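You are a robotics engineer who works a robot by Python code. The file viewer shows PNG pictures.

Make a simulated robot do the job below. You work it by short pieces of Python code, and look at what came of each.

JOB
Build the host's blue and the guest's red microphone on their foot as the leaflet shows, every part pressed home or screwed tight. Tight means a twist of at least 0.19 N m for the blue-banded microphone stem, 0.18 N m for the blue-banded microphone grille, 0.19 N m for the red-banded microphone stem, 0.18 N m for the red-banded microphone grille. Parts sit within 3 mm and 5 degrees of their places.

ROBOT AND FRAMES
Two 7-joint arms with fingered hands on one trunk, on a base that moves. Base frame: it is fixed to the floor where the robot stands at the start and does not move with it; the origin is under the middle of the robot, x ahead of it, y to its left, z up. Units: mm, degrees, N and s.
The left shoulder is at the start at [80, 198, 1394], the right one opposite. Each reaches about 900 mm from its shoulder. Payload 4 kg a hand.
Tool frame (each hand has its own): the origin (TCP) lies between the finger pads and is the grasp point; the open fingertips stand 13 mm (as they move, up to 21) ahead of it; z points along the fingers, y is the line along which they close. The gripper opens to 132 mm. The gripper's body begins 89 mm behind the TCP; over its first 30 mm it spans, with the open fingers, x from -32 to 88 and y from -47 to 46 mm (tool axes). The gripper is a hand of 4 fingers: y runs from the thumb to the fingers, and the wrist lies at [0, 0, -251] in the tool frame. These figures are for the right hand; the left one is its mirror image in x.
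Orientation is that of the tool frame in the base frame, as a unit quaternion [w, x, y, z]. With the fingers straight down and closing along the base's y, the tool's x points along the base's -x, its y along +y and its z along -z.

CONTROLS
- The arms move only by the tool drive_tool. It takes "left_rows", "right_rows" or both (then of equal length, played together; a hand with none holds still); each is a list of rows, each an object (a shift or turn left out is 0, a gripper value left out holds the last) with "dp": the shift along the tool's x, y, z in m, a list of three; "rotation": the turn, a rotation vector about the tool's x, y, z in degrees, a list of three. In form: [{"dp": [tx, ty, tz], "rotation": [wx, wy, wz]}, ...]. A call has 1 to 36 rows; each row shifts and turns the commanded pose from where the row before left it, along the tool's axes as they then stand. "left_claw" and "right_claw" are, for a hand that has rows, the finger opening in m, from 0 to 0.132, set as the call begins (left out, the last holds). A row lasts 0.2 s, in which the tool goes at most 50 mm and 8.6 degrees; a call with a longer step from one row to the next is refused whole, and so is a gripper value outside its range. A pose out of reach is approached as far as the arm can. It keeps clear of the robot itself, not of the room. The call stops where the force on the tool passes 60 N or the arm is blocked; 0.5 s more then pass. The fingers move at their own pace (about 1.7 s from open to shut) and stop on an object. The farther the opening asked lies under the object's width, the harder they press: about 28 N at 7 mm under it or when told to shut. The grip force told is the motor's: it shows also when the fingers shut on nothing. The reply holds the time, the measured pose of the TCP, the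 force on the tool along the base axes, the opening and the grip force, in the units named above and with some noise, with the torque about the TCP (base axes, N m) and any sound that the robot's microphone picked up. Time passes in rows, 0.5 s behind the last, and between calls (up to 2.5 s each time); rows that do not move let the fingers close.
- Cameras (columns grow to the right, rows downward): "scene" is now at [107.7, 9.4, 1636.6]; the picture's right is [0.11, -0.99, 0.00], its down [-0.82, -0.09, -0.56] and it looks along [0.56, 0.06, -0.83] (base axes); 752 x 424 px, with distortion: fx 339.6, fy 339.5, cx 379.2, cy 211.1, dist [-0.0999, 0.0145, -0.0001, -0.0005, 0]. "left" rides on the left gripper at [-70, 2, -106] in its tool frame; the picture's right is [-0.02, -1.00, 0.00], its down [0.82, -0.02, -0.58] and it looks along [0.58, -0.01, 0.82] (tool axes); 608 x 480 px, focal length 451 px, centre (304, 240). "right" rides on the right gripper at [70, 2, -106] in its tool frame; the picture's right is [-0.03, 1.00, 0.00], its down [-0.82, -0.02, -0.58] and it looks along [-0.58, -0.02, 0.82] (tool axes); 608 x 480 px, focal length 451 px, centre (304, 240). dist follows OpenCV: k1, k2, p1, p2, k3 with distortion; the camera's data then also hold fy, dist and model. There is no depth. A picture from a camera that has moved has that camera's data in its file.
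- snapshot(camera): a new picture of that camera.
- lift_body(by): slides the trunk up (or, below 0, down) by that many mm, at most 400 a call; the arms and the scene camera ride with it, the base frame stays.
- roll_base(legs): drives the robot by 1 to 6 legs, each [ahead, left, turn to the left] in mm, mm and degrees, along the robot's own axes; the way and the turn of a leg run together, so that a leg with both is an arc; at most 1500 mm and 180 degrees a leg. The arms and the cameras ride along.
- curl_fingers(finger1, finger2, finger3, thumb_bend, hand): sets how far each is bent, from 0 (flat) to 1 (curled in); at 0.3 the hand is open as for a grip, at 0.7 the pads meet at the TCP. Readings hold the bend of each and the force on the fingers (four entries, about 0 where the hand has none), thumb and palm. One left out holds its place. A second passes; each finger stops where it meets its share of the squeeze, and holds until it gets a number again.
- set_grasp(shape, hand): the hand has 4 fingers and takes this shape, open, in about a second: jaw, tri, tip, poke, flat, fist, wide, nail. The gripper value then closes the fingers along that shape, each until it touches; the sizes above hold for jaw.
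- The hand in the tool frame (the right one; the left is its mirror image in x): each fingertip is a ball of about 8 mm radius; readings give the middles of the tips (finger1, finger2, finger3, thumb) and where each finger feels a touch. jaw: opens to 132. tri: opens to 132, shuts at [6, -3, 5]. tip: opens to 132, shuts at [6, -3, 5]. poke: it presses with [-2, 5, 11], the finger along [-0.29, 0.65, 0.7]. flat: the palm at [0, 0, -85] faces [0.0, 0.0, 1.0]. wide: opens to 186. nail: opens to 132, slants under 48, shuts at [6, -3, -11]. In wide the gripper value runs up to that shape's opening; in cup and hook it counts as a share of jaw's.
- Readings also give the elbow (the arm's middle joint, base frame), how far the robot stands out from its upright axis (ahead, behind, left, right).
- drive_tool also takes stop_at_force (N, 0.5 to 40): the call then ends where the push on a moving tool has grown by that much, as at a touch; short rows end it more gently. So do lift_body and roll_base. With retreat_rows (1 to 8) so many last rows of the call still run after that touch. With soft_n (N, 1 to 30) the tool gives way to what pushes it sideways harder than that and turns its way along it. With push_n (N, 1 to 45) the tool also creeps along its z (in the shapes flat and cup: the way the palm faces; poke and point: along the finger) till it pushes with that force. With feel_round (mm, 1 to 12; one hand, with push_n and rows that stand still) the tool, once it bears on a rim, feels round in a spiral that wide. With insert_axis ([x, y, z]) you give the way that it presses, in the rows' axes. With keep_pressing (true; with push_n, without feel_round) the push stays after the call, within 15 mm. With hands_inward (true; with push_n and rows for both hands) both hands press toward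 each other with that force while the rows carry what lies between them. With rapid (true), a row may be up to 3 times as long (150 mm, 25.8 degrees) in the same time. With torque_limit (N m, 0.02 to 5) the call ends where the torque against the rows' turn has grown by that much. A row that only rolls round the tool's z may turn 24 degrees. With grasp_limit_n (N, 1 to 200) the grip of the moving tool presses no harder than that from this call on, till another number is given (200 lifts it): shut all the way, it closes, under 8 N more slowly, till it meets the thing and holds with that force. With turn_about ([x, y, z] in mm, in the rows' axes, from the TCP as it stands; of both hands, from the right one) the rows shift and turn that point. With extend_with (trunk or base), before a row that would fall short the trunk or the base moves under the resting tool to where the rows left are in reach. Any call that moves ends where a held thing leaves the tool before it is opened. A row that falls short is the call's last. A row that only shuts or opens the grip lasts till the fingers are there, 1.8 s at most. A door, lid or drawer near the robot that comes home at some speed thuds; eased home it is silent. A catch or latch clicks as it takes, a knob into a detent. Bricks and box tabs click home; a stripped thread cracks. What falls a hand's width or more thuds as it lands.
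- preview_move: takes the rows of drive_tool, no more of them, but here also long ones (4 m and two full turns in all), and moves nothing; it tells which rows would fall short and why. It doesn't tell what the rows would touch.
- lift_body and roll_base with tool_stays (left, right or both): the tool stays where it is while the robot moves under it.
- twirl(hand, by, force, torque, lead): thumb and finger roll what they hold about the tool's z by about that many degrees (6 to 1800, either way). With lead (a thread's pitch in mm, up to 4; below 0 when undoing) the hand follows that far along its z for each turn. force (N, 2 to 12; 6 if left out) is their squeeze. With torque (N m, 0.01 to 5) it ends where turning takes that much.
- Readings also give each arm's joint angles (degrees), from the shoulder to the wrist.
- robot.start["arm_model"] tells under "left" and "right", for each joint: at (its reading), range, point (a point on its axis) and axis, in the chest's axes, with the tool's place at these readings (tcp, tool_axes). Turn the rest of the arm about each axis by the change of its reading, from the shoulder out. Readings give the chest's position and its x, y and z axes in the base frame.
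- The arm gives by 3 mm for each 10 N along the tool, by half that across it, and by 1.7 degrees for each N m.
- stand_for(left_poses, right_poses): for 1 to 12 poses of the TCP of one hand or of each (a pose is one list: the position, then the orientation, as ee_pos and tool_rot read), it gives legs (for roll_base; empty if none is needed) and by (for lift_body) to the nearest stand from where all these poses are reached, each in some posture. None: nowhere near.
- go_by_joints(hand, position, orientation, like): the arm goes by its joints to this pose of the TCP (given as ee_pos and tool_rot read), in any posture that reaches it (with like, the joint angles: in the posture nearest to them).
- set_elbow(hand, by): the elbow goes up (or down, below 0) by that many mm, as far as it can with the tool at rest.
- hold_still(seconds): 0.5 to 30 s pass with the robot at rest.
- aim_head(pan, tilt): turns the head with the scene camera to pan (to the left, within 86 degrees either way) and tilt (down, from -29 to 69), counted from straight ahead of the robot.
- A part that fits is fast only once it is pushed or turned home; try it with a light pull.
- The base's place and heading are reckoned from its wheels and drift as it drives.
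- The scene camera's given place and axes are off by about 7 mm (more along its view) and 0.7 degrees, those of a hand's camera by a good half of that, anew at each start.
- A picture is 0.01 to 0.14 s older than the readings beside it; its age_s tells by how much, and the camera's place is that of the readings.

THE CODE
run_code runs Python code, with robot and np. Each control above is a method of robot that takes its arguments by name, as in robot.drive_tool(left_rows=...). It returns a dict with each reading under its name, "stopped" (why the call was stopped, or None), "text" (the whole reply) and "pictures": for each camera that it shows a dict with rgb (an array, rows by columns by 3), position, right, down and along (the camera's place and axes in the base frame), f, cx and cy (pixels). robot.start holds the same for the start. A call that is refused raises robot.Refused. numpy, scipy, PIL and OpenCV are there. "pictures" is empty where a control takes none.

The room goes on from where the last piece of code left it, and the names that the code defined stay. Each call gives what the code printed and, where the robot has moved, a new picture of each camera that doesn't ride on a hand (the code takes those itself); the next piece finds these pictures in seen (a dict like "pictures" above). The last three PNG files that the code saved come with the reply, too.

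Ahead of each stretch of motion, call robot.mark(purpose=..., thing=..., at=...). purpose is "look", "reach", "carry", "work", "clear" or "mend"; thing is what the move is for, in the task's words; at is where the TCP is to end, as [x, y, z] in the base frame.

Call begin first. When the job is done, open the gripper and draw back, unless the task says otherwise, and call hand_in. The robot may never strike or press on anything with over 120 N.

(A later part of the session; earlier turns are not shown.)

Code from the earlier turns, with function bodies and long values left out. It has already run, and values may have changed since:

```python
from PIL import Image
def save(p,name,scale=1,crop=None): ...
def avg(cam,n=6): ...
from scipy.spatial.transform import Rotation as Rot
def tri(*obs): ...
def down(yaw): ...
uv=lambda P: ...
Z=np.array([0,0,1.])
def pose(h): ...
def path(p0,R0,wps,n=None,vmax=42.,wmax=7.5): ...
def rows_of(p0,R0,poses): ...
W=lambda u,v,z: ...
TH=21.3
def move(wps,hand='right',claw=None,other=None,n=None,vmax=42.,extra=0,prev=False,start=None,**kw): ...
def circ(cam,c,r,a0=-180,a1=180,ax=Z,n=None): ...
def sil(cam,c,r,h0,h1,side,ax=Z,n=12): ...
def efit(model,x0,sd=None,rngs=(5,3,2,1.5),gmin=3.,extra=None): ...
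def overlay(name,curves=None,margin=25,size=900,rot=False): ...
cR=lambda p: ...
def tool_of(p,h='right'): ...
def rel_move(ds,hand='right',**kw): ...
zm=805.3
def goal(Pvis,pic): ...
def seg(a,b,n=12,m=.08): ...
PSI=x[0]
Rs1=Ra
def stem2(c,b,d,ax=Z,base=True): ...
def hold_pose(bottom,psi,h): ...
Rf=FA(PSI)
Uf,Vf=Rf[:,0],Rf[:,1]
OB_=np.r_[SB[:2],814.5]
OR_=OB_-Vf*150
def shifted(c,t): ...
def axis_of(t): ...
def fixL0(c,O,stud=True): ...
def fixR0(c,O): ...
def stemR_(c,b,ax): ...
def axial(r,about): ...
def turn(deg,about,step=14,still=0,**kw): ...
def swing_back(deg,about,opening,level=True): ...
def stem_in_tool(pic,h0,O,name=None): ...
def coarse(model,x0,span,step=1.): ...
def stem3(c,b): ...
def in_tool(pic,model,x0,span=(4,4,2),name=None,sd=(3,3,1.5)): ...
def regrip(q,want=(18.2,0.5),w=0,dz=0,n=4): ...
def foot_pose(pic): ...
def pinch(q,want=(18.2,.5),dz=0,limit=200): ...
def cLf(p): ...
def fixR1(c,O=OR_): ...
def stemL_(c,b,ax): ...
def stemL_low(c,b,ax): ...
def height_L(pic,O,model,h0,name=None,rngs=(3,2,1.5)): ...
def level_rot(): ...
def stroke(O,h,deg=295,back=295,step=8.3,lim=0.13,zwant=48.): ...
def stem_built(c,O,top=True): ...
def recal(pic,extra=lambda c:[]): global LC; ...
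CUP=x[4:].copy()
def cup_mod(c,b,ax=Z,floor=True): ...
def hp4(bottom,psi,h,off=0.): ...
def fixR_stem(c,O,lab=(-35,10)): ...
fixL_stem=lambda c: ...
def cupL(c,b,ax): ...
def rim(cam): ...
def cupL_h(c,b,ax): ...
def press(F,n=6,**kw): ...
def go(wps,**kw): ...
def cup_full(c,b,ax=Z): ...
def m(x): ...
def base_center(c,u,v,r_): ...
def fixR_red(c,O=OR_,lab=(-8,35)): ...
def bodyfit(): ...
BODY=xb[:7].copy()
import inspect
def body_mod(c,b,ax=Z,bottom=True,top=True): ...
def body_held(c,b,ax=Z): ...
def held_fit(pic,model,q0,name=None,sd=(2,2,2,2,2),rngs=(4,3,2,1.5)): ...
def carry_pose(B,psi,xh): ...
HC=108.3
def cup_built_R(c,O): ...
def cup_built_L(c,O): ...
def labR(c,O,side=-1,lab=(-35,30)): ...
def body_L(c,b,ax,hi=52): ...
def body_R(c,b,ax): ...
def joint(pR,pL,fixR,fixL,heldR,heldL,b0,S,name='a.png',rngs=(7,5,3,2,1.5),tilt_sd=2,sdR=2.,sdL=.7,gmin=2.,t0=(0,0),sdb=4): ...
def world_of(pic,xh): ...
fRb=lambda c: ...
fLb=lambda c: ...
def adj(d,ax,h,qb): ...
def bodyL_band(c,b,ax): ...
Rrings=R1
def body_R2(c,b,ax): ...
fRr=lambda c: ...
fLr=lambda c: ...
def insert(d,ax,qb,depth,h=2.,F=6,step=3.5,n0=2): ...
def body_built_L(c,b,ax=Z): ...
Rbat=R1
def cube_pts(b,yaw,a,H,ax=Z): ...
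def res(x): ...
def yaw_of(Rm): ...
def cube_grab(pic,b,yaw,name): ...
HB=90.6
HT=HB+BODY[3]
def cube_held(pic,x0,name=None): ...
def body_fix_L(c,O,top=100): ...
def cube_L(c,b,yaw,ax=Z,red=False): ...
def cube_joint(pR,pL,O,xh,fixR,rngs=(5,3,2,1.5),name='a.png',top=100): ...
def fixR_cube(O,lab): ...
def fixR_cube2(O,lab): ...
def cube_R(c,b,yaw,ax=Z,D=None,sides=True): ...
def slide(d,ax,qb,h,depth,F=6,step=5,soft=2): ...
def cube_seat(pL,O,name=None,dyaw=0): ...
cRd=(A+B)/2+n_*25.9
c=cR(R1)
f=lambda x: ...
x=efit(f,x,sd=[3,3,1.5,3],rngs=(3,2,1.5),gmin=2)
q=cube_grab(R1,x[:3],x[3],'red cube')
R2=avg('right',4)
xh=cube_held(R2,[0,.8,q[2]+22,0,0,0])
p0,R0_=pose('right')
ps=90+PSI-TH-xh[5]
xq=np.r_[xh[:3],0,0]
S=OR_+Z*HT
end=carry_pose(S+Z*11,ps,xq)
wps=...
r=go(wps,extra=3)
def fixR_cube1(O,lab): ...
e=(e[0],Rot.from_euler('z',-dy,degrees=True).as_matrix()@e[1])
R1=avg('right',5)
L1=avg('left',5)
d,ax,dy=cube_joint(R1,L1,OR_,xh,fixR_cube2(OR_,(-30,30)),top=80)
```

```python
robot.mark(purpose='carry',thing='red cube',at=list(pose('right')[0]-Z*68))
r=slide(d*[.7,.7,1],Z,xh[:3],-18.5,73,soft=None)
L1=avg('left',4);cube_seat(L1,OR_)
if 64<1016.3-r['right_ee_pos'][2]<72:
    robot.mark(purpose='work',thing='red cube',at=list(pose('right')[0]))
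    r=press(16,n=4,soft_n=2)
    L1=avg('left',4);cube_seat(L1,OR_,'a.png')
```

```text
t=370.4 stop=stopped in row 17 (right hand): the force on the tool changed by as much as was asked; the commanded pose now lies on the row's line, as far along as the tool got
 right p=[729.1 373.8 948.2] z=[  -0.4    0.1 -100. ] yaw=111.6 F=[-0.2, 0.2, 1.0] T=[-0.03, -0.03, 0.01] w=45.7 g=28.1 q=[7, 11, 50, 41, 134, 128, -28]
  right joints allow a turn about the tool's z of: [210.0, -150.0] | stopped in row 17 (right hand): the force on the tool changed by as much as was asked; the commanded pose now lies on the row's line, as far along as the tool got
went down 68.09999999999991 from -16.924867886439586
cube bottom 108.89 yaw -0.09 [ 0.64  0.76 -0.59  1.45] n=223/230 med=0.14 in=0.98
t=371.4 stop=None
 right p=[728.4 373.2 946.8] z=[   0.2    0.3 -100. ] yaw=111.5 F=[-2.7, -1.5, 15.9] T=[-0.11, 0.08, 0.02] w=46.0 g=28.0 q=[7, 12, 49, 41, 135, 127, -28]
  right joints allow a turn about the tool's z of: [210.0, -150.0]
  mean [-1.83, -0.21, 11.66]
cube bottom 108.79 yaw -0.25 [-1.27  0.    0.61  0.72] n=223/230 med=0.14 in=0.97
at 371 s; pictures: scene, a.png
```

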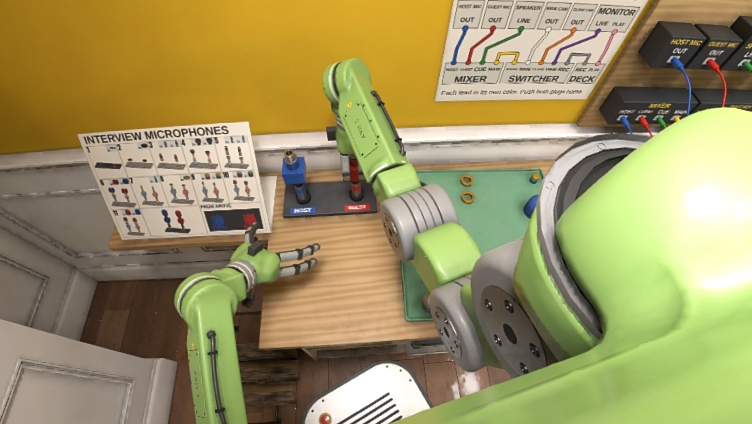

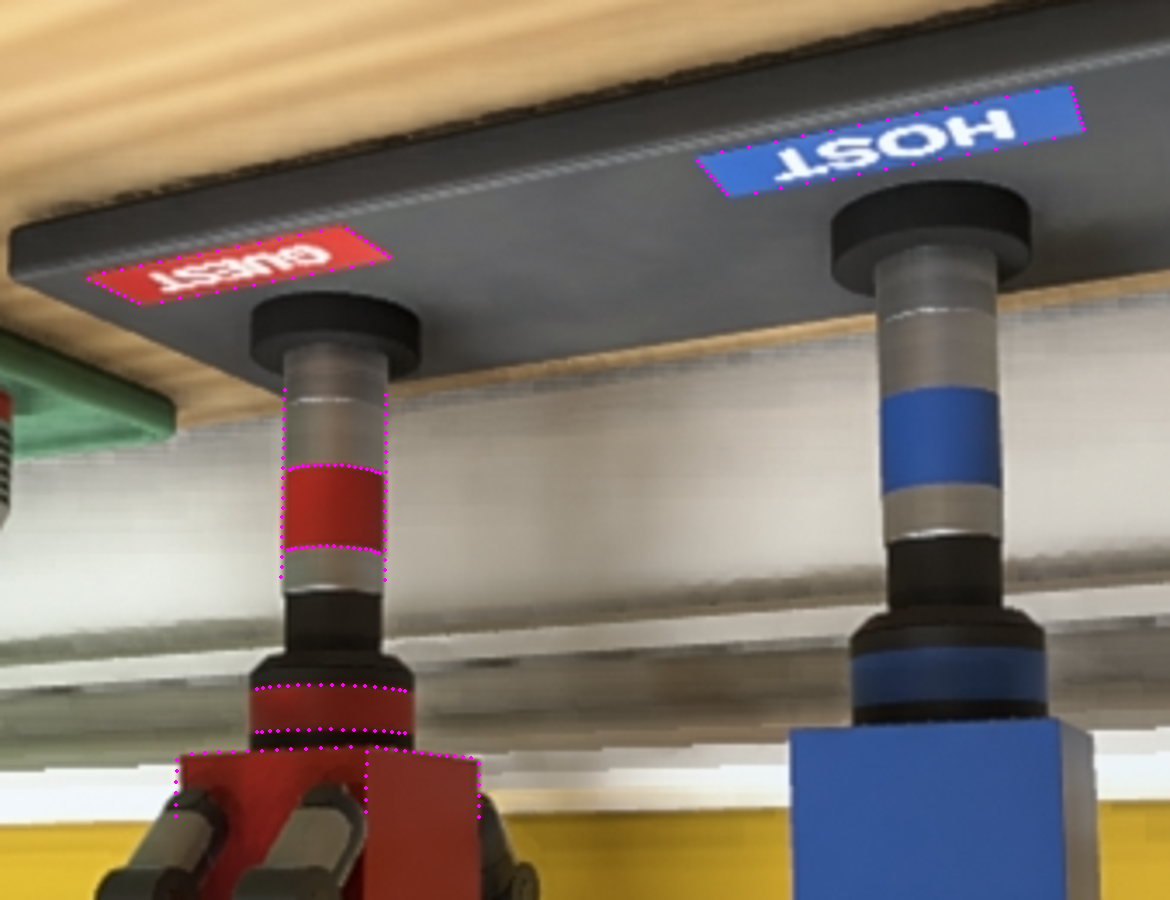

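```python
c=cR(Rrings);b=np.array([691.28,64.59,804.85]);H=BODY[3]
cur=[(c,circ(c,b+Z*H,7.2,n=30))]+[(c,circ(c,b+Z*(H-dd),7.2,140,220,n=8)) for dd in(20,30,40)]
overlay('a.png',cur,margin=25,size=800)
save(Rbat,'b.png',6,crop=(380,280,510,480))
p0,R0_=pose('right')
for nm,P in(('A',W(498,-205.6,zm)),('B',W(493,-289,zm))):
  for ps in(0,-30,30,60,100):
    e=hold_pose(P,ps,85);e2=hold_pose(P,ps,43)
    wps=[(p0+Z*88,R0_),(W(700,-80,1020),down(TH+(ps+90)/2)),(W(560,-215,930),down(TH+ps)),e,e2]
    print(nm,ps,robot.preview_move(right_rows=rows_of(p0,R0_,path(p0,R0_,wps,vmax=45)))['text'].split('\n')[0][:200])
```

```text
A 0 every row is in reach
A -30 every row is in reach
A 30 every row is in reach
A 60 every row is in reach
A 100 every row is in reach
B 0 every row is in reach
B -30 every row is in reach
B 30 every row is in reach
B 60 every row is in reach
B 100 every row is in reach
at 371 s; pictures: scene, a.png, b.png
```

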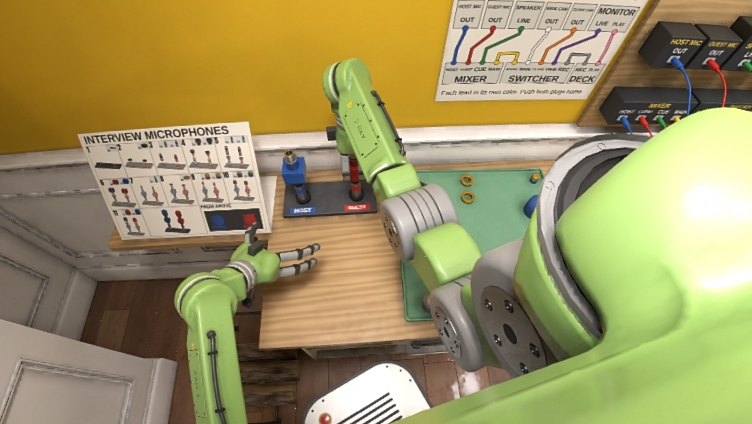

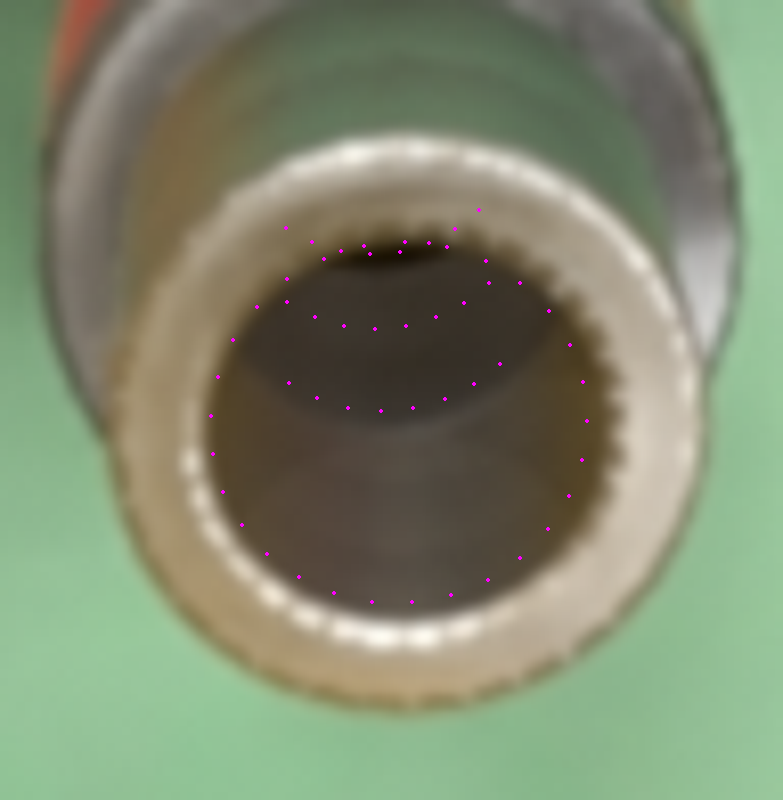

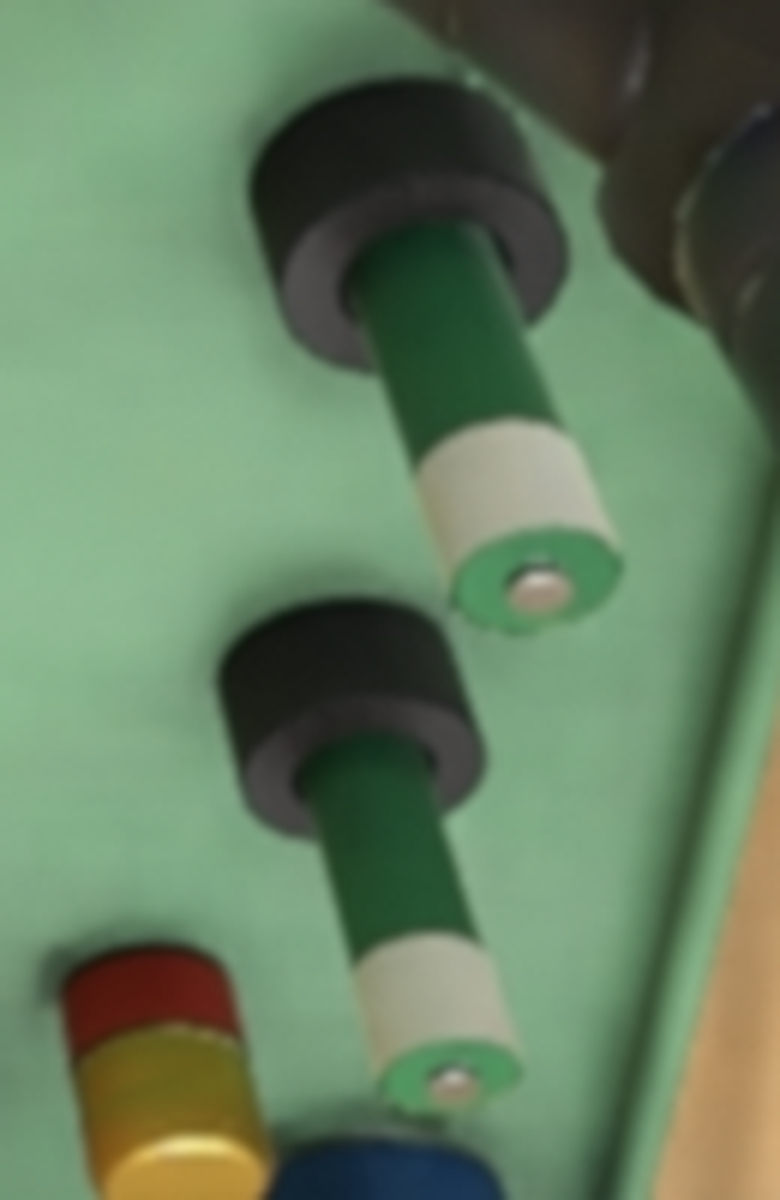

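```python
cB_=cR(Rbat);cS=cR(Rs1)
# top centres (nub) and holder tops
T1=tri([(cB_,380+537/6,280+580/6),(cS,920/1.6,168/1.6)]) if True else None
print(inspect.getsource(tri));print(uv(T1[0]) if isinstance(T1,tuple) else uv(T1))
```

```text
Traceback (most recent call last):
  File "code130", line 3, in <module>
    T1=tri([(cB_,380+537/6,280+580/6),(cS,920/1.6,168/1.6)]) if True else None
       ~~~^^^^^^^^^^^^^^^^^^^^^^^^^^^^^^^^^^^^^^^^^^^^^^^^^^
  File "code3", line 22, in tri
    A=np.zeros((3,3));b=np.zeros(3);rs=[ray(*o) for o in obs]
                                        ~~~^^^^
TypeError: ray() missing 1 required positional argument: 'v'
at 371 s; pictures: none, as the robot has not moved
```

```python
T1=tri((cB_,380+537/6,280+580/6),(cS,920/1.6,168/1.6));print(T1);T1=T1[0] if isinstance(T1,tuple) else T1;print(uv(T1))
def bat_mod(c,b,ax=Z,D=None,holder=False):
    r,H,hw,rh,hh=D if D is not None else BAT
    o=[(c,circ(c,b+ax*H,r,ax=ax,n=20)),(c,circ(c,b+ax*hw,r,-60,60,ax=ax))]+[(c,sil(c,b,r,20,H-3,s,ax=ax)) for s in(1,-1)]
    if holder: o+=[(c,circ(c,b,rh,-70,70)),(c,circ(c,b+Z*hh,rh,-120,120))]
    return o
x=efit(lambda x:sum([bat_mod(cc,np.array([x[0],x[1],zm])+(x[7:10] if i else 0),D=x[2:7],holder=True) for i,cc in enumerate((cB_,cS))],[]),np.r_[T1[:2],7,T1[2]-zm,T1[2]-zm-13,14,14,0,0,0],sd=[3,3,1,4,4,2,3,1,1,1],rngs=(5,3,2,1.5),gmin=2);print(x,efit.q,uv(np.r_[x[:2],0]));overlay('a.png',size=700)
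```

```text
(array([565.17, -88.01, 855.49]), [0.3756965258225969, 0.3756965258225866])
[ 494.6  -287.3   855.49]
[563.56 -86.07   7.2   48.66  37.26  13.75  13.82   0.67  -0.23  -0.58] n=230/230 med=0.19 in=0.82 [ 493.8 -284.9    0. ]
at 371 s; pictures: a.png
```

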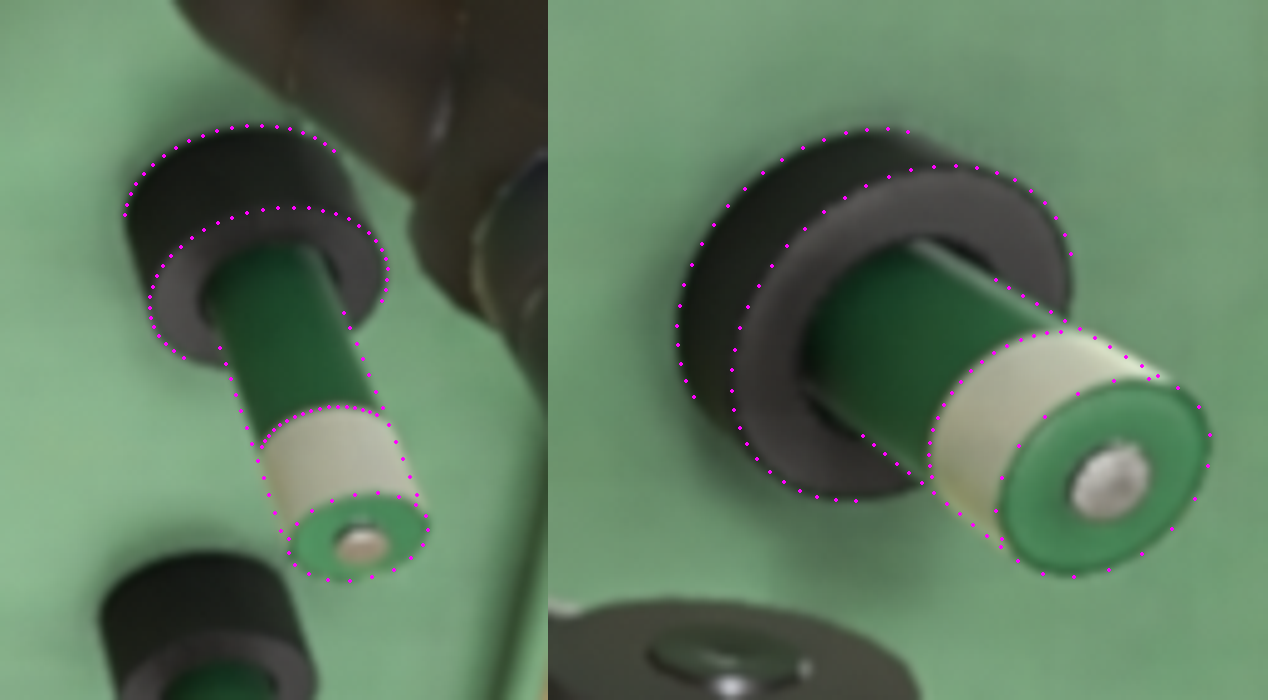

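```python
BAT=list(x[2:7]);b1=np.array([x[0],x[1],zm])
robot.mark(purpose='clear',thing='red cube',at=list(pose('right')[0]+Z*88))
r=rel_move([Z*3]*3+[Z*0],claw=66)
p0,R0_=pose('right')
r=go([(p0+Z*45,R0_),(p0+Z*86,R0_),(W(790,40,1040),R0_)],vmax=40)
e=hold_pose(b1,100,74)
robot.mark(purpose='reach',thing='battery',at=list(e[0]))
go([(W(700,-80,1020),down(TH+93)),(W(550,-240,935),down(TH+98)),e],extra=2,claw=28)
R1=avg('right',4);save(R1,'b.png',1.5)
q,x=in_tool(R1,lambda c,b:bat_mod(c,b,holder=True),b1,span=(5,5,2),name='a.png')
L1=avg('left',4);cube_seat(L1,OR_);cube_seat(L1,OB_);Lref5=L1
```

```text
t=372.6 stop=None
 right p=[727.6 372.6 948.8] z=[  -0.3   -0.1 -100. ] yaw=111.5 F=[-0.3, -0.2, 0.8] T=[0.04, 0.0, 0.03] w=65.0 g=0.0 q=[7, 11, 50, 41, 134, 128, -28]
  right joints allow a turn about the tool's z of: [210.0, -150.0]
t=374.1 stop=None
 right p=[ 720.8  323.6 1039.7] z=[  -0.1    0.6 -100. ] yaw=111.4 F=[-0.4, -0.1, -0.2] T=[0.0, 0.0, 0.01] w=65.4 g=0.1 q=[11, 0, 75, 38, 120, 148, -46]
  right joints allow a turn about the tool's z of: [230.0, -140.0]
Traceback (most recent call last):
  File "code132", line 8, in <module>
    go([(W(700,-80,1020),down(TH+93)),(W(550,-240,935),down(TH+98)),e],extra=2,claw=28)
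    ~~^^^^^^^^^^^^^^^^^^^^^^^^^^^^^^^^^^^^^^^^^^^^^^^^^^^^^^^^^^^^^^^^^^^^^^^^^^^^^^^^^
  File "code85", line 4, in go
    assert t.startswith('every row'),t
           ~~~~~~~~~~~~^^^^^^^^^^^^^
AssertionError: right hand would fall short: row 7 (row 7: the arm would meet the robot's body; short by 30.0 mm and 1.0 degrees; another posture of the arm reaches the last pose; with extend_with the robot looks for a place from which the rows are in reach)
at 374 s; pictures: scene
```

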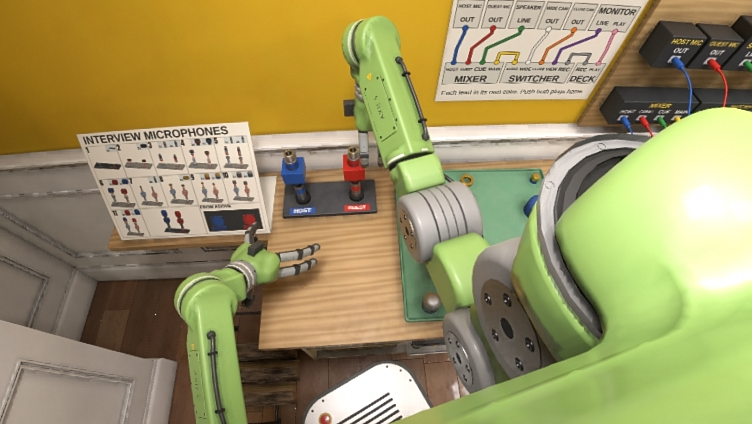

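```python
go([(W(730,-90,990),down(TH+93)),(W(590,-250,912),down(TH+98)),e],extra=2,claw=28)
R1=avg('right',4);save(R1,'b.png',1.5)
q,x=in_tool(R1,lambda c,b:bat_mod(c,b,holder=True),b1,span=(5,5,2),name='a.png')
L1=avg('left',4);cube_seat(L1,OR_);cube_seat(L1,OB_);Lref5=L1
```

```text
t=377.2 stop=None
 right p=[556.1 -72.2 887.8] z=[  -0.    -0.4 -100. ] yaw=121.7 F=[-0.8, 0.4, 0.6] T=[0.02, -0.05, 0.0] w=29.3 g=0.0 q=[76, -54, 70, 82, 138, 122, -103]
  right joints allow a turn about the tool's z of: [290.0, -70.0]
seen at [563.   -85.56 805.48] in tool [13.58  1.13 83.9 ] n=114/115 med=0.31 in=0.69
cube bottom 108.76 yaw -0.20 [ 0.17 -0.01  0.22  0.49] n=225/230 med=0.14 in=0.96
cube bottom 108.77 yaw -0.23 [ 0.36 -0.06  0.14 -0.13] n=225/230 med=0.12 in=0.99
at 377 s; pictures: scene, b.png, a.png
```

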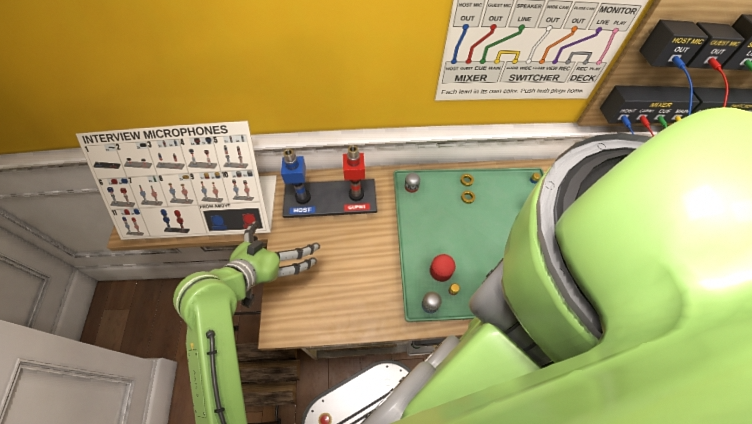

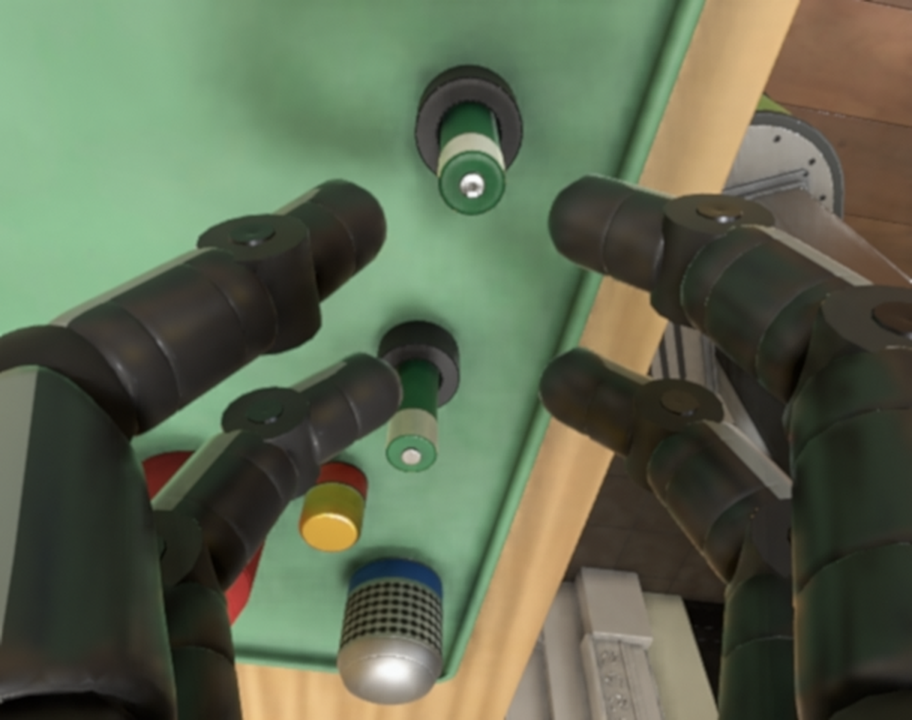

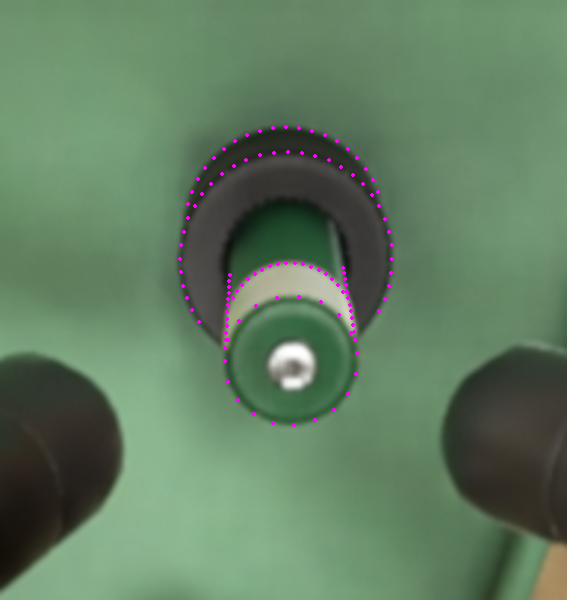

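```python
Rnear=R1
e=hold_pose(x,100,43);tgt=goal(e[0],R1)
robot.mark(purpose='reach',thing='battery',at=list(tgt))
go([(tgt+Z*20,e[1]),(tgt,e[1])],vmax=18,extra=2)
R1=avg('right',4);save(R1,'b.png',1.5)
q,x=in_tool(R1,lambda c,b:bat_mod(c,b,holder=True),x,span=(3,3,2),name='a.png')
tp,tR=tool_of(R1);qq=tR.T@(x+Z*43-tp);print('grip point in tool',qq)
```

```text
t=378.5 stop=None
 right p=[553.  -69.8 852.5] z=[  -0.4   -0.7 -100. ] yaw=121.2 F=[0.3, 0.0, 0.4] T=[0.02, -0.02, 0.0] w=29.3 g=0.1 q=[76, -50, 61, 83, 141, 116, -99]
  right joints allow a turn about the tool's z of: [280.0, -80.0]
seen at [563.62 -86.55 805.5 ] in tool [18.16  0.38 47.44] n=114/115 med=0.28 in=0.70
grip point in tool [18.38  0.61  4.44]
at 379 s; pictures: scene, b.png, a.png
```

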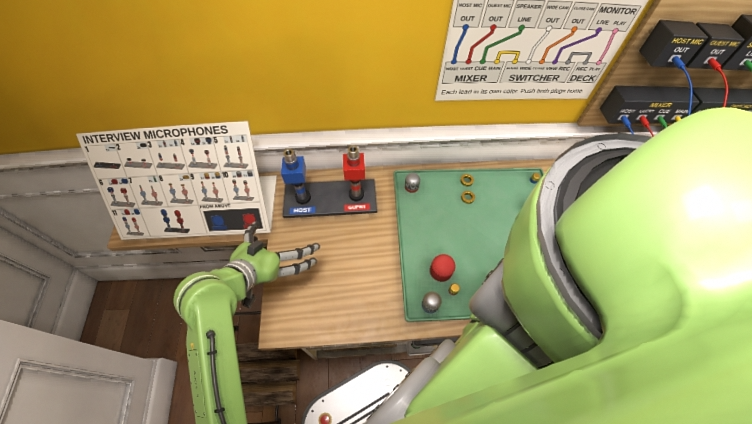

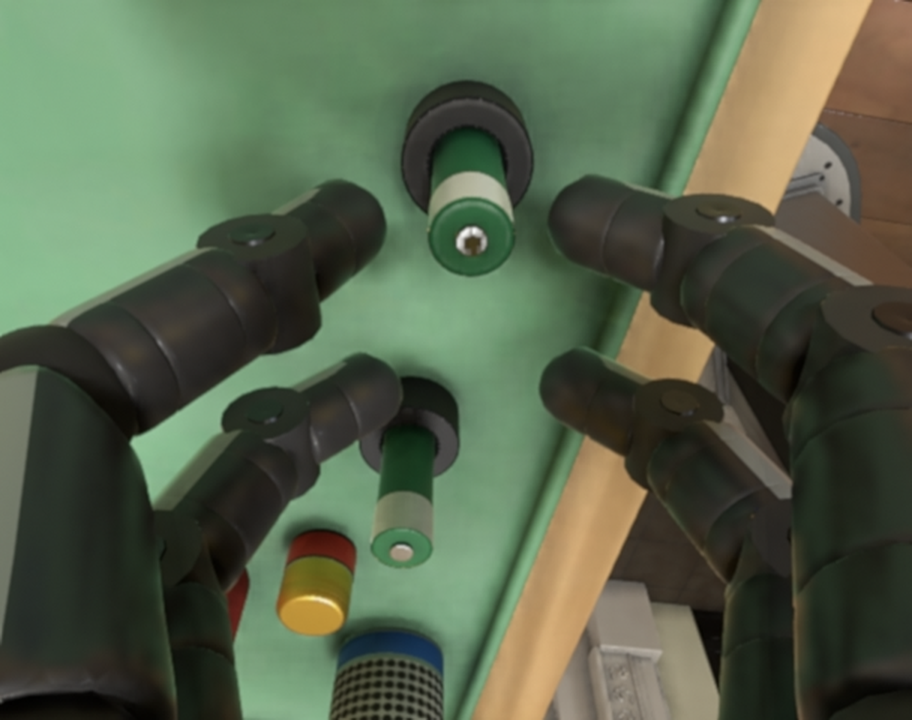

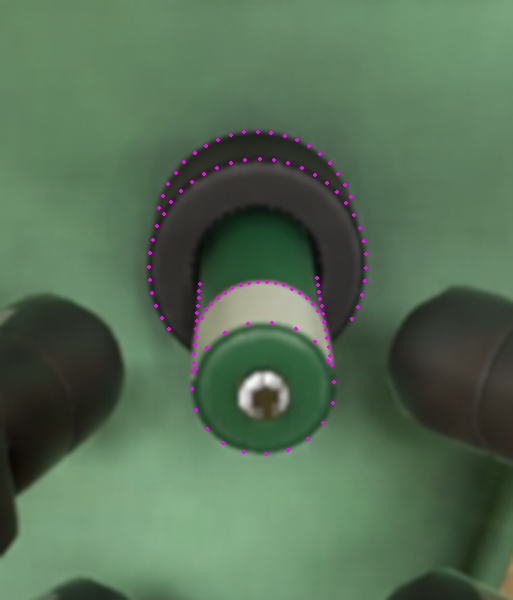

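```python
r=pinch(qq,limit=18)
R2=avg('right',4);save(R2,'b.png',1.5)
def bat_R(c,b,ax=Z,bottom=False):
    r_,H,hw,rh,hh=BAT
    o=[(c,circ(c,b+ax*H,r_,-60,60,ax=ax,n=10)),(c,circ(c,b+ax*H,r_,120,240,ax=ax,n=10)),(c,circ(c,b+ax*hw,r_,-55,55,ax=ax))]
    if bottom: o+=[(c,circ(c,b,r_,-80,80,ax=ax))]+[(c,sil(c,b,r_,2,24,s,ax=ax)) for s in(1,-1)]
    else: o+=[(c,sil(c,b,r_,15,26,s,ax=ax,n=8)) for s in(1,-1)]
    return o
xh=held_fit(R2,bat_R,[18.2,.5,47.4],'a.png',sd=(2,2,1,3,3))
```

```text
t=380.7 stop=None
 right p=[552.6 -70.1 852.2] z=[  -0.4   -0.7 -100. ] yaw=121.2 F=[-0.4, -1.5, 0.1] T=[0.01, -0.01, 0.01] w=8.5 g=18.0 q=[76, -50, 61, 83, 141, 116, -99]
  right joints allow a turn about the tool's z of: [280.0, -80.0]
  ff [16.4, 0.0, 0.1, 0.0, 16.1, 0.1] [[18.9, 10.0, 3.9], [-18.1, 4.5, 3.8], [-17.4, -4.6, 3.8], [19.6, -13.7, 4.7]]
held: bottom in tool [17.96  0.59 46.6 ] lean of top to tool x,y [ 0.27 -2.6 ] n=45/51 med=0.30 in=0.82
at 381 s; pictures: scene, b.png, a.png
```

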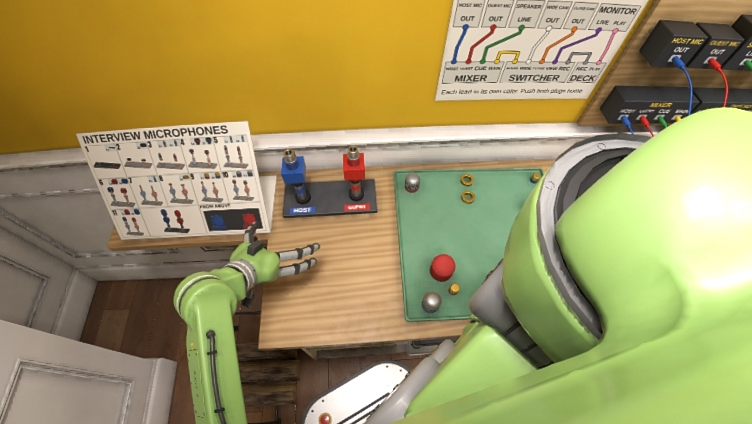

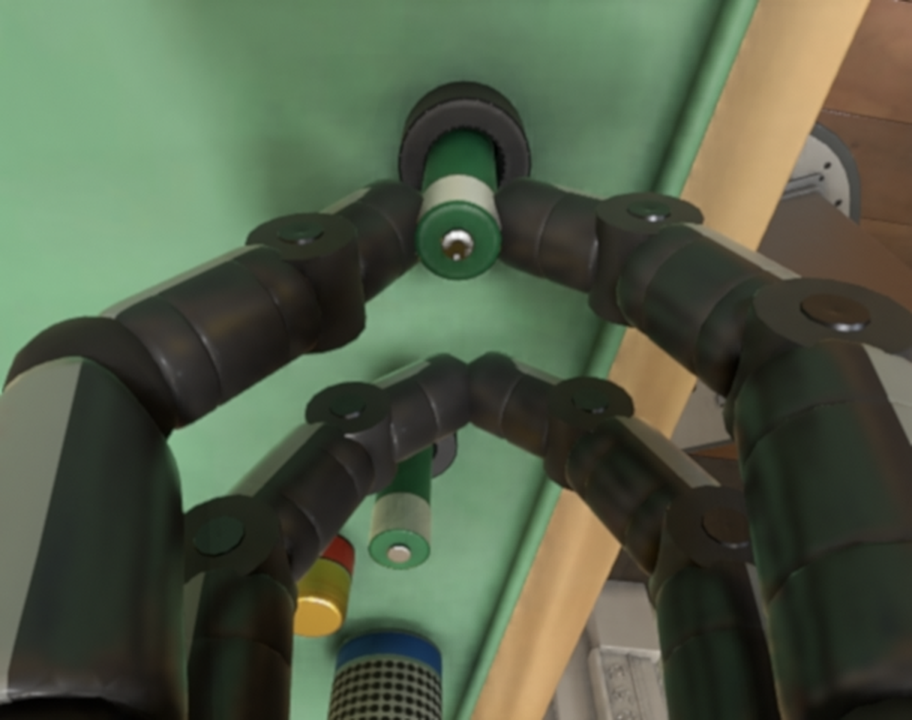

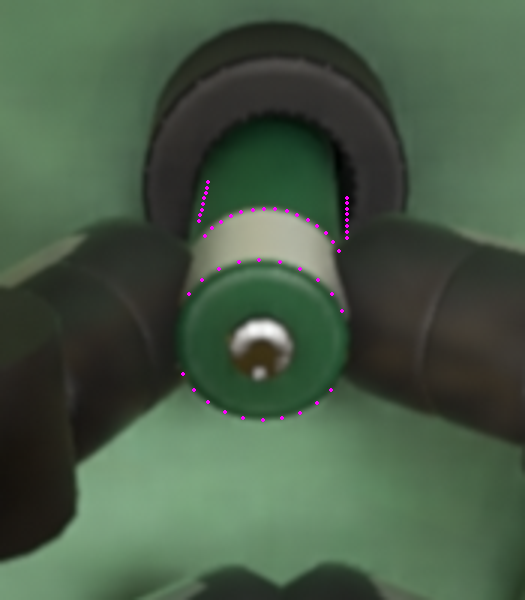

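```python
p0,R0_=pose('right')
robot.mark(purpose='carry',thing='battery',at=list(OB_+Z*(HT+55)))
y=R0_[:,1]
r=rel_move([y*.8+Z*2,y*.3+Z*5,Z*8,Z*10,Z*10])
R2=avg('right',4);save(R2,'b.png',1.5)
xh=held_fit(R2,lambda c,b,ax:bat_R(c,b,ax,True),[18,-.6,46.8,0,-1.3],'a.png',sd=(2,2,1,3,3))
```

```text
t=382.3 stop=None
 right p=[550.9 -71.3 887.4] z=[  -0.4   -0.7 -100. ] yaw=121.2 F=[0.1, 0.1, 0.5] T=[0.02, -0.03, 0.02] w=8.5 g=18.2 q=[76, -53, 67, 85, 137, 123, -104]
  right joints allow a turn about the tool's z of: [290.0, -70.0]
held: bottom in tool [17.44 -1.23 46.73] lean of top to tool x,y [ 0.92 -0.31] n=79/81 med=0.16 in=0.90
at 382 s; pictures: scene, b.png, a.png
```

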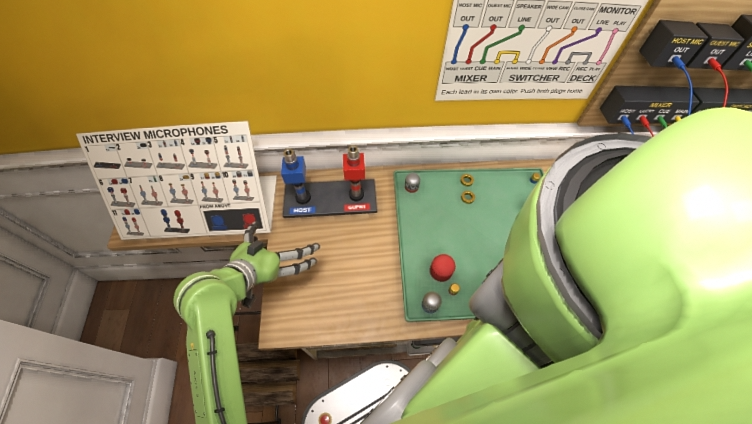

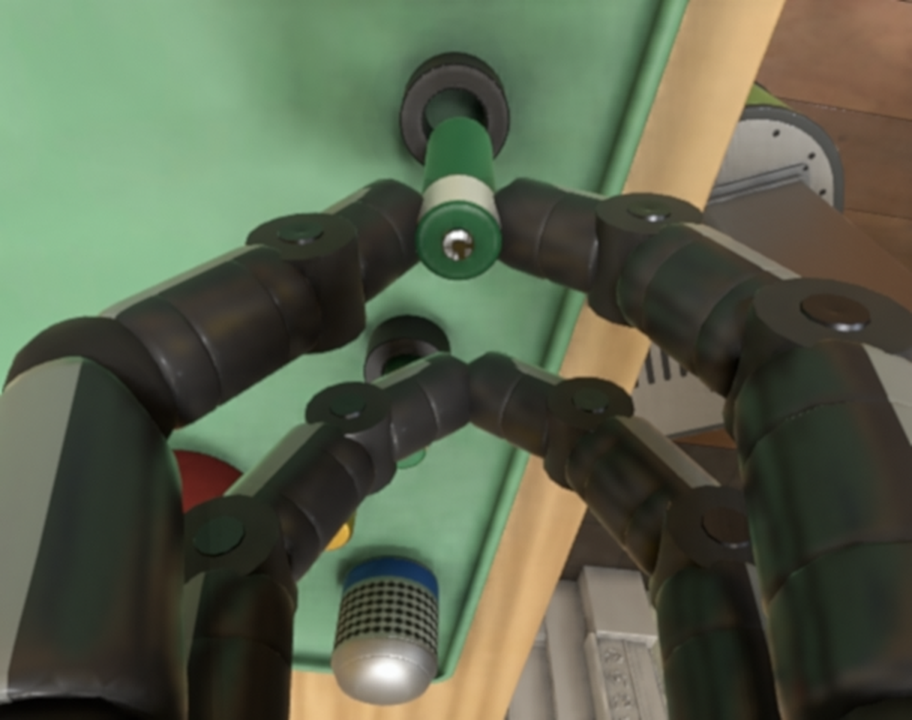

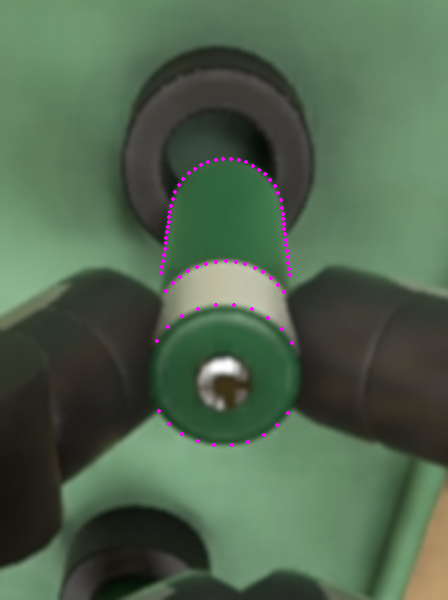

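```python
S=OB_+Z*HT;xq=np.r_[xh[:3],.4,-.3]
end=carry_pose(S+Z*9,100,xq)
robot.mark(purpose='carry',thing='battery',at=list(end[0]))
wps=[carry_pose(W(590,-270,875),100,xq),carry_pose(W(730,-100,950),100,xq),carry_pose(W(765,130,1030),100,xq),carry_pose(S+Z*24-Vf*8-Uf*6,100,xq),end]
r=go(wps,extra=3)
R1=avg('right',5);L1=avg('left',5);save(R1,'b.png',1.5);Image.fromarray(L1['rgb']).rotate(180).crop((120,0,460,300)).resize((1020,900),Image.LANCZOS).save('c.png')
xh=held_fit(R1,lambda c,b,ax:bat_R(c,b,ax,True),xh,sd=(2,2,1,3,3))
def top_R(c,O,cube=True,far=False):
    ro,rn,rb,H,hs,b0,b1=BODY;b=O+Z*HB
    o=[(c,circ(c,b+Z*b0,ro,-50,50)),(c,circ(c,b+Z*b1,ro,-50,50)),(c,circ(c,b+Z*H,rn,60,125)),(c,circ(c,b+Z*H,rn,-125,-60)),(c,circ(c,b+Z*hs,ro,65,105)),(c,circ(c,b+Z*hs,ro,-105,-65))]
    return o
def top_L(c,O):
    ro,rn,rb,H,hs,b0,b1=BODY;b=O+Z*HB
    return [(c,circ(c,b+Z*b1,ro,-55,55)),(c,circ(c,b+Z*H,rn,-55,55))]+[(c,sil(c,b,ro,60,80,s)) for s in(1,-1)]+[(c,sil(c,b,rn,85,101,s)) for s in(1,-1)]
def bat_L(c,b,ax): return [(c,sil(c,b,BAT[0],1.5,28,s,ax=ax,n=18)) for s in(1,-1)]+[(c,circ(c,b,BAT[0],-60,60,ax=ax,n=9))]
b0,t0=world_of(R1,xh)
d,ax=joint(R1,L1,lambda c:top_R(c,OB_),lambda c:top_L(c,OB_),lambda c,b,ax:bat_R(c,b,ax,True),bat_L,b0,S,t0=t0,rngs=(6,4,3,2,1.5))
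```

```text
t=387.3 stop=None
 right p=[ 668.6  523.  1063.6] z=[   1.3   -0.1 -100. ] yaw=121.1 F=[-0.2, -0.1, -1.3] T=[-0.03, -0.02, 0.02] w=8.6 g=18.0 q=[-9, 36, 46, 26, 128, 136, -27]
  right joints allow a turn about the tool's z of: [220.0, -150.0]
held: bottom in tool [17.71 -1.69 47.  ] lean of top to tool x,y [0.92 0.25] n=79/81 med=0.14 in=0.90
camR [-0.31 -0.53 -1.29] camL [-6.63 -0.69 -1.45] | held rel. to axis (u,v,z): [ 2.68 -3.44  9.  ] tilt [-0.7 -0.6] n=244/260 med=0.20 in=0.86
in tool [17.62 -1.7  47.34]
at 387 s; pictures: scene, b.png, c.png, a.png
```

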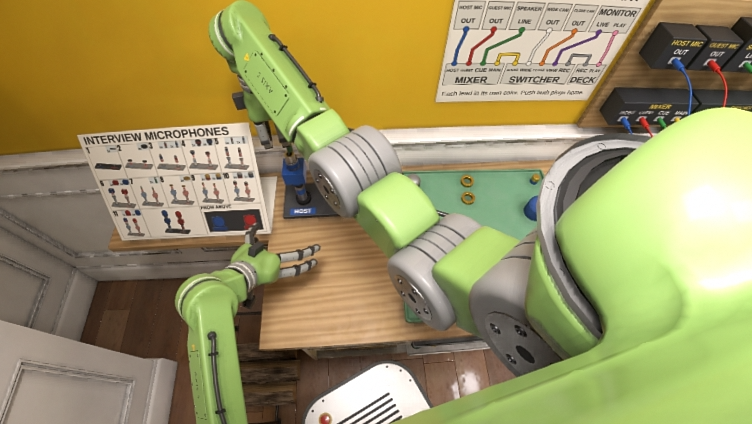

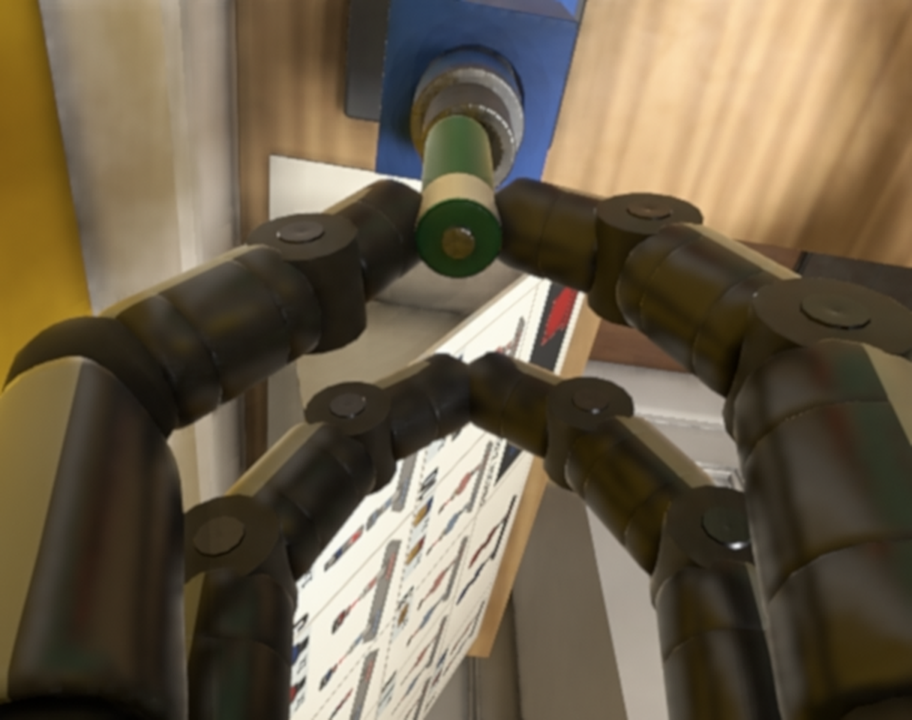

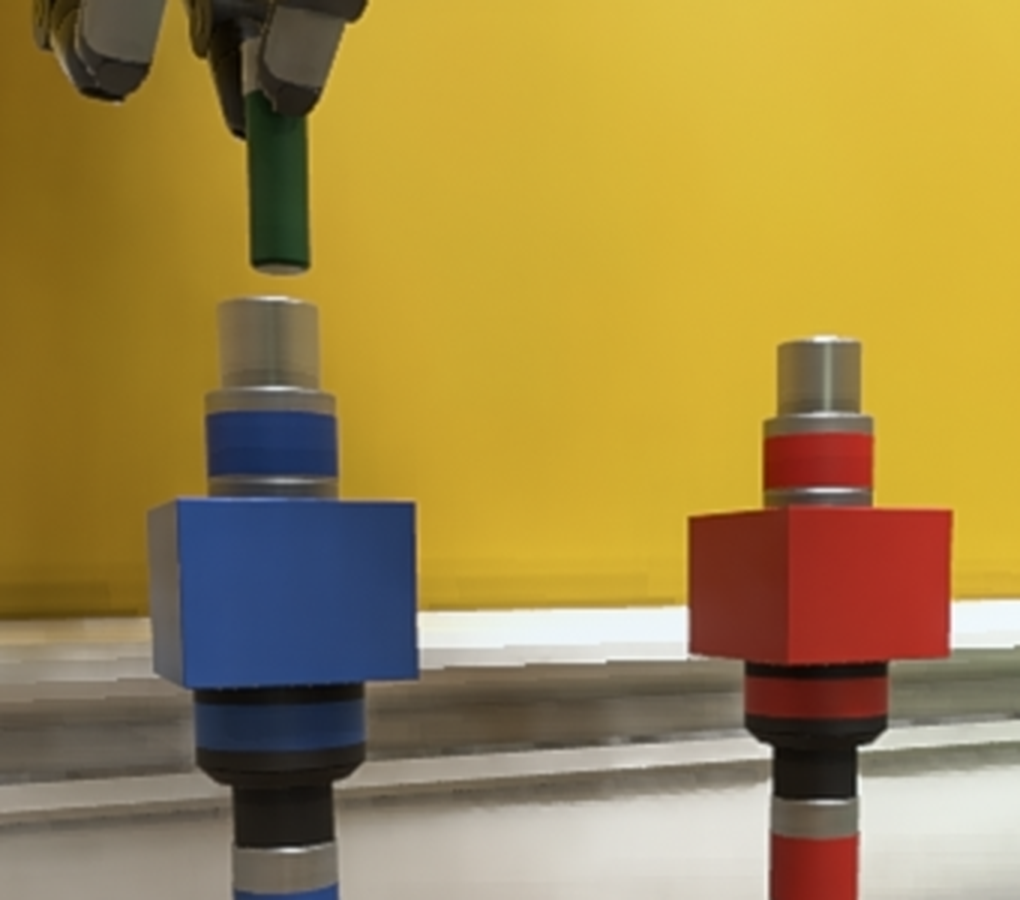

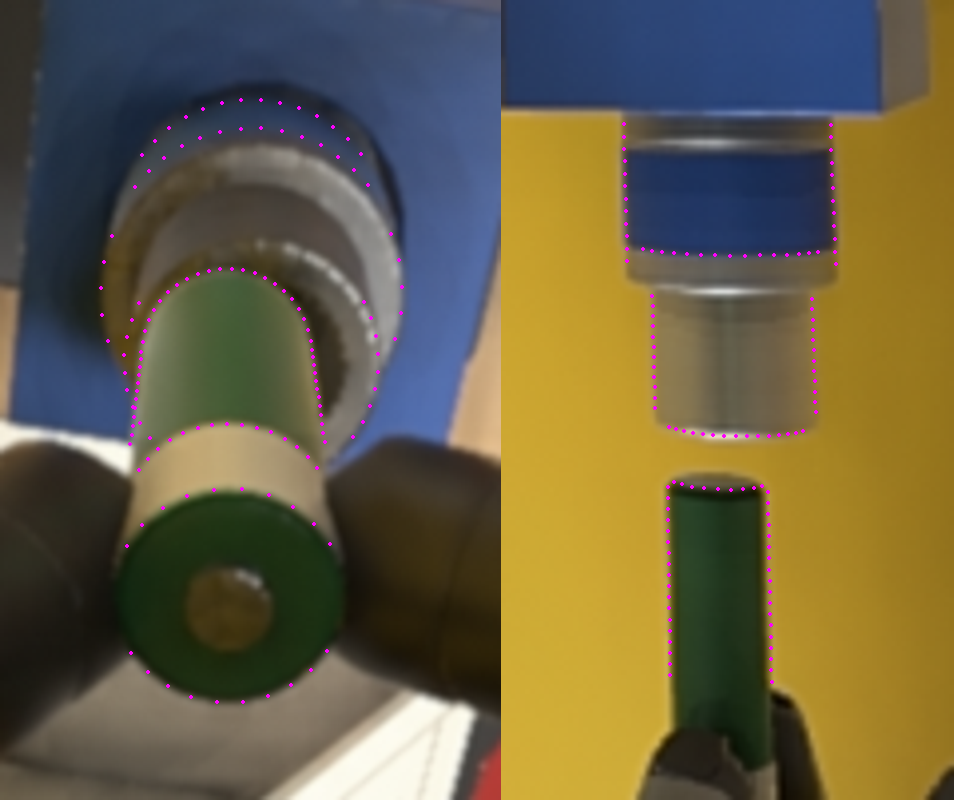

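```python
recal(Lref5,extra=lambda c:top_L(c,OB_)+top_L(c,OR_)+cup_built_L(c,OB_)[:1]+cup_built_L(c,OR_)[:1]);overlay('b.png')
def joint(pR,pL,fixR,fixL,heldR,heldL,b0,S,name='a.png',rngs=(6,4,3,2,1.5),tilt_sd=2,sdR=2.,sdL=.7,gmin=2.,t0=(0,0),sdb=4):
    c1,c2=cR(pR),cLf(pL);al=np.array(c2['along'])
    def m(x):
        a,b=shifted(c1,x[:3]),shifted(c2,x[3:6]-al*(x[3:6]@al));ax=axis_of(x[9:11])
        return fixR(a)+fixL(b)+heldR(a,x[6:9],ax)+heldL(b,x[6:9],ax)
    x=efit(m,np.r_[np.zeros(6),b0,t0],sd=[sdR]*3+[sdL]*3+[sdb]*3+[tilt_sd,tilt_sd],rngs=rngs,gmin=gmin)
    d=x[6:9]-S;print('camR',x[:3],'camL',x[3:6],'| held rel. to axis (u,v,z):',Rf.T@d,'tilt',x[9:11],efit.q);overlay(name,size=800)
    tp,tR=tool_of(pR);print('in tool',tR.T@(x[6:9]-tp-x[:3]))
    joint.x=x;return d,axis_of(x[9:11])
batR=lambda c,b,ax:bat_R(c,b,ax,True)
d,ax=joint(R1,L1,lambda c:top_R(c,OB_),lambda c:top_L(c,OB_),batR,bat_L,b0,S,t0=t0)
```

```text
recal [-0.06 -1.88  0.05 -0.35 -0.02  0.16] n=411/418 med=0.16 in=0.91
camR [-0.34 -0.48 -1.65] camL [-0.02  0.64 -0.9 ] | held rel. to axis (u,v,z): [ 2.66 -3.33  8.47] tilt [-0.71 -0.56] n=247/260 med=0.23 in=0.83
in tool [17.58 -1.71 47.51]
at 387 s; pictures: b.png, a.png
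```

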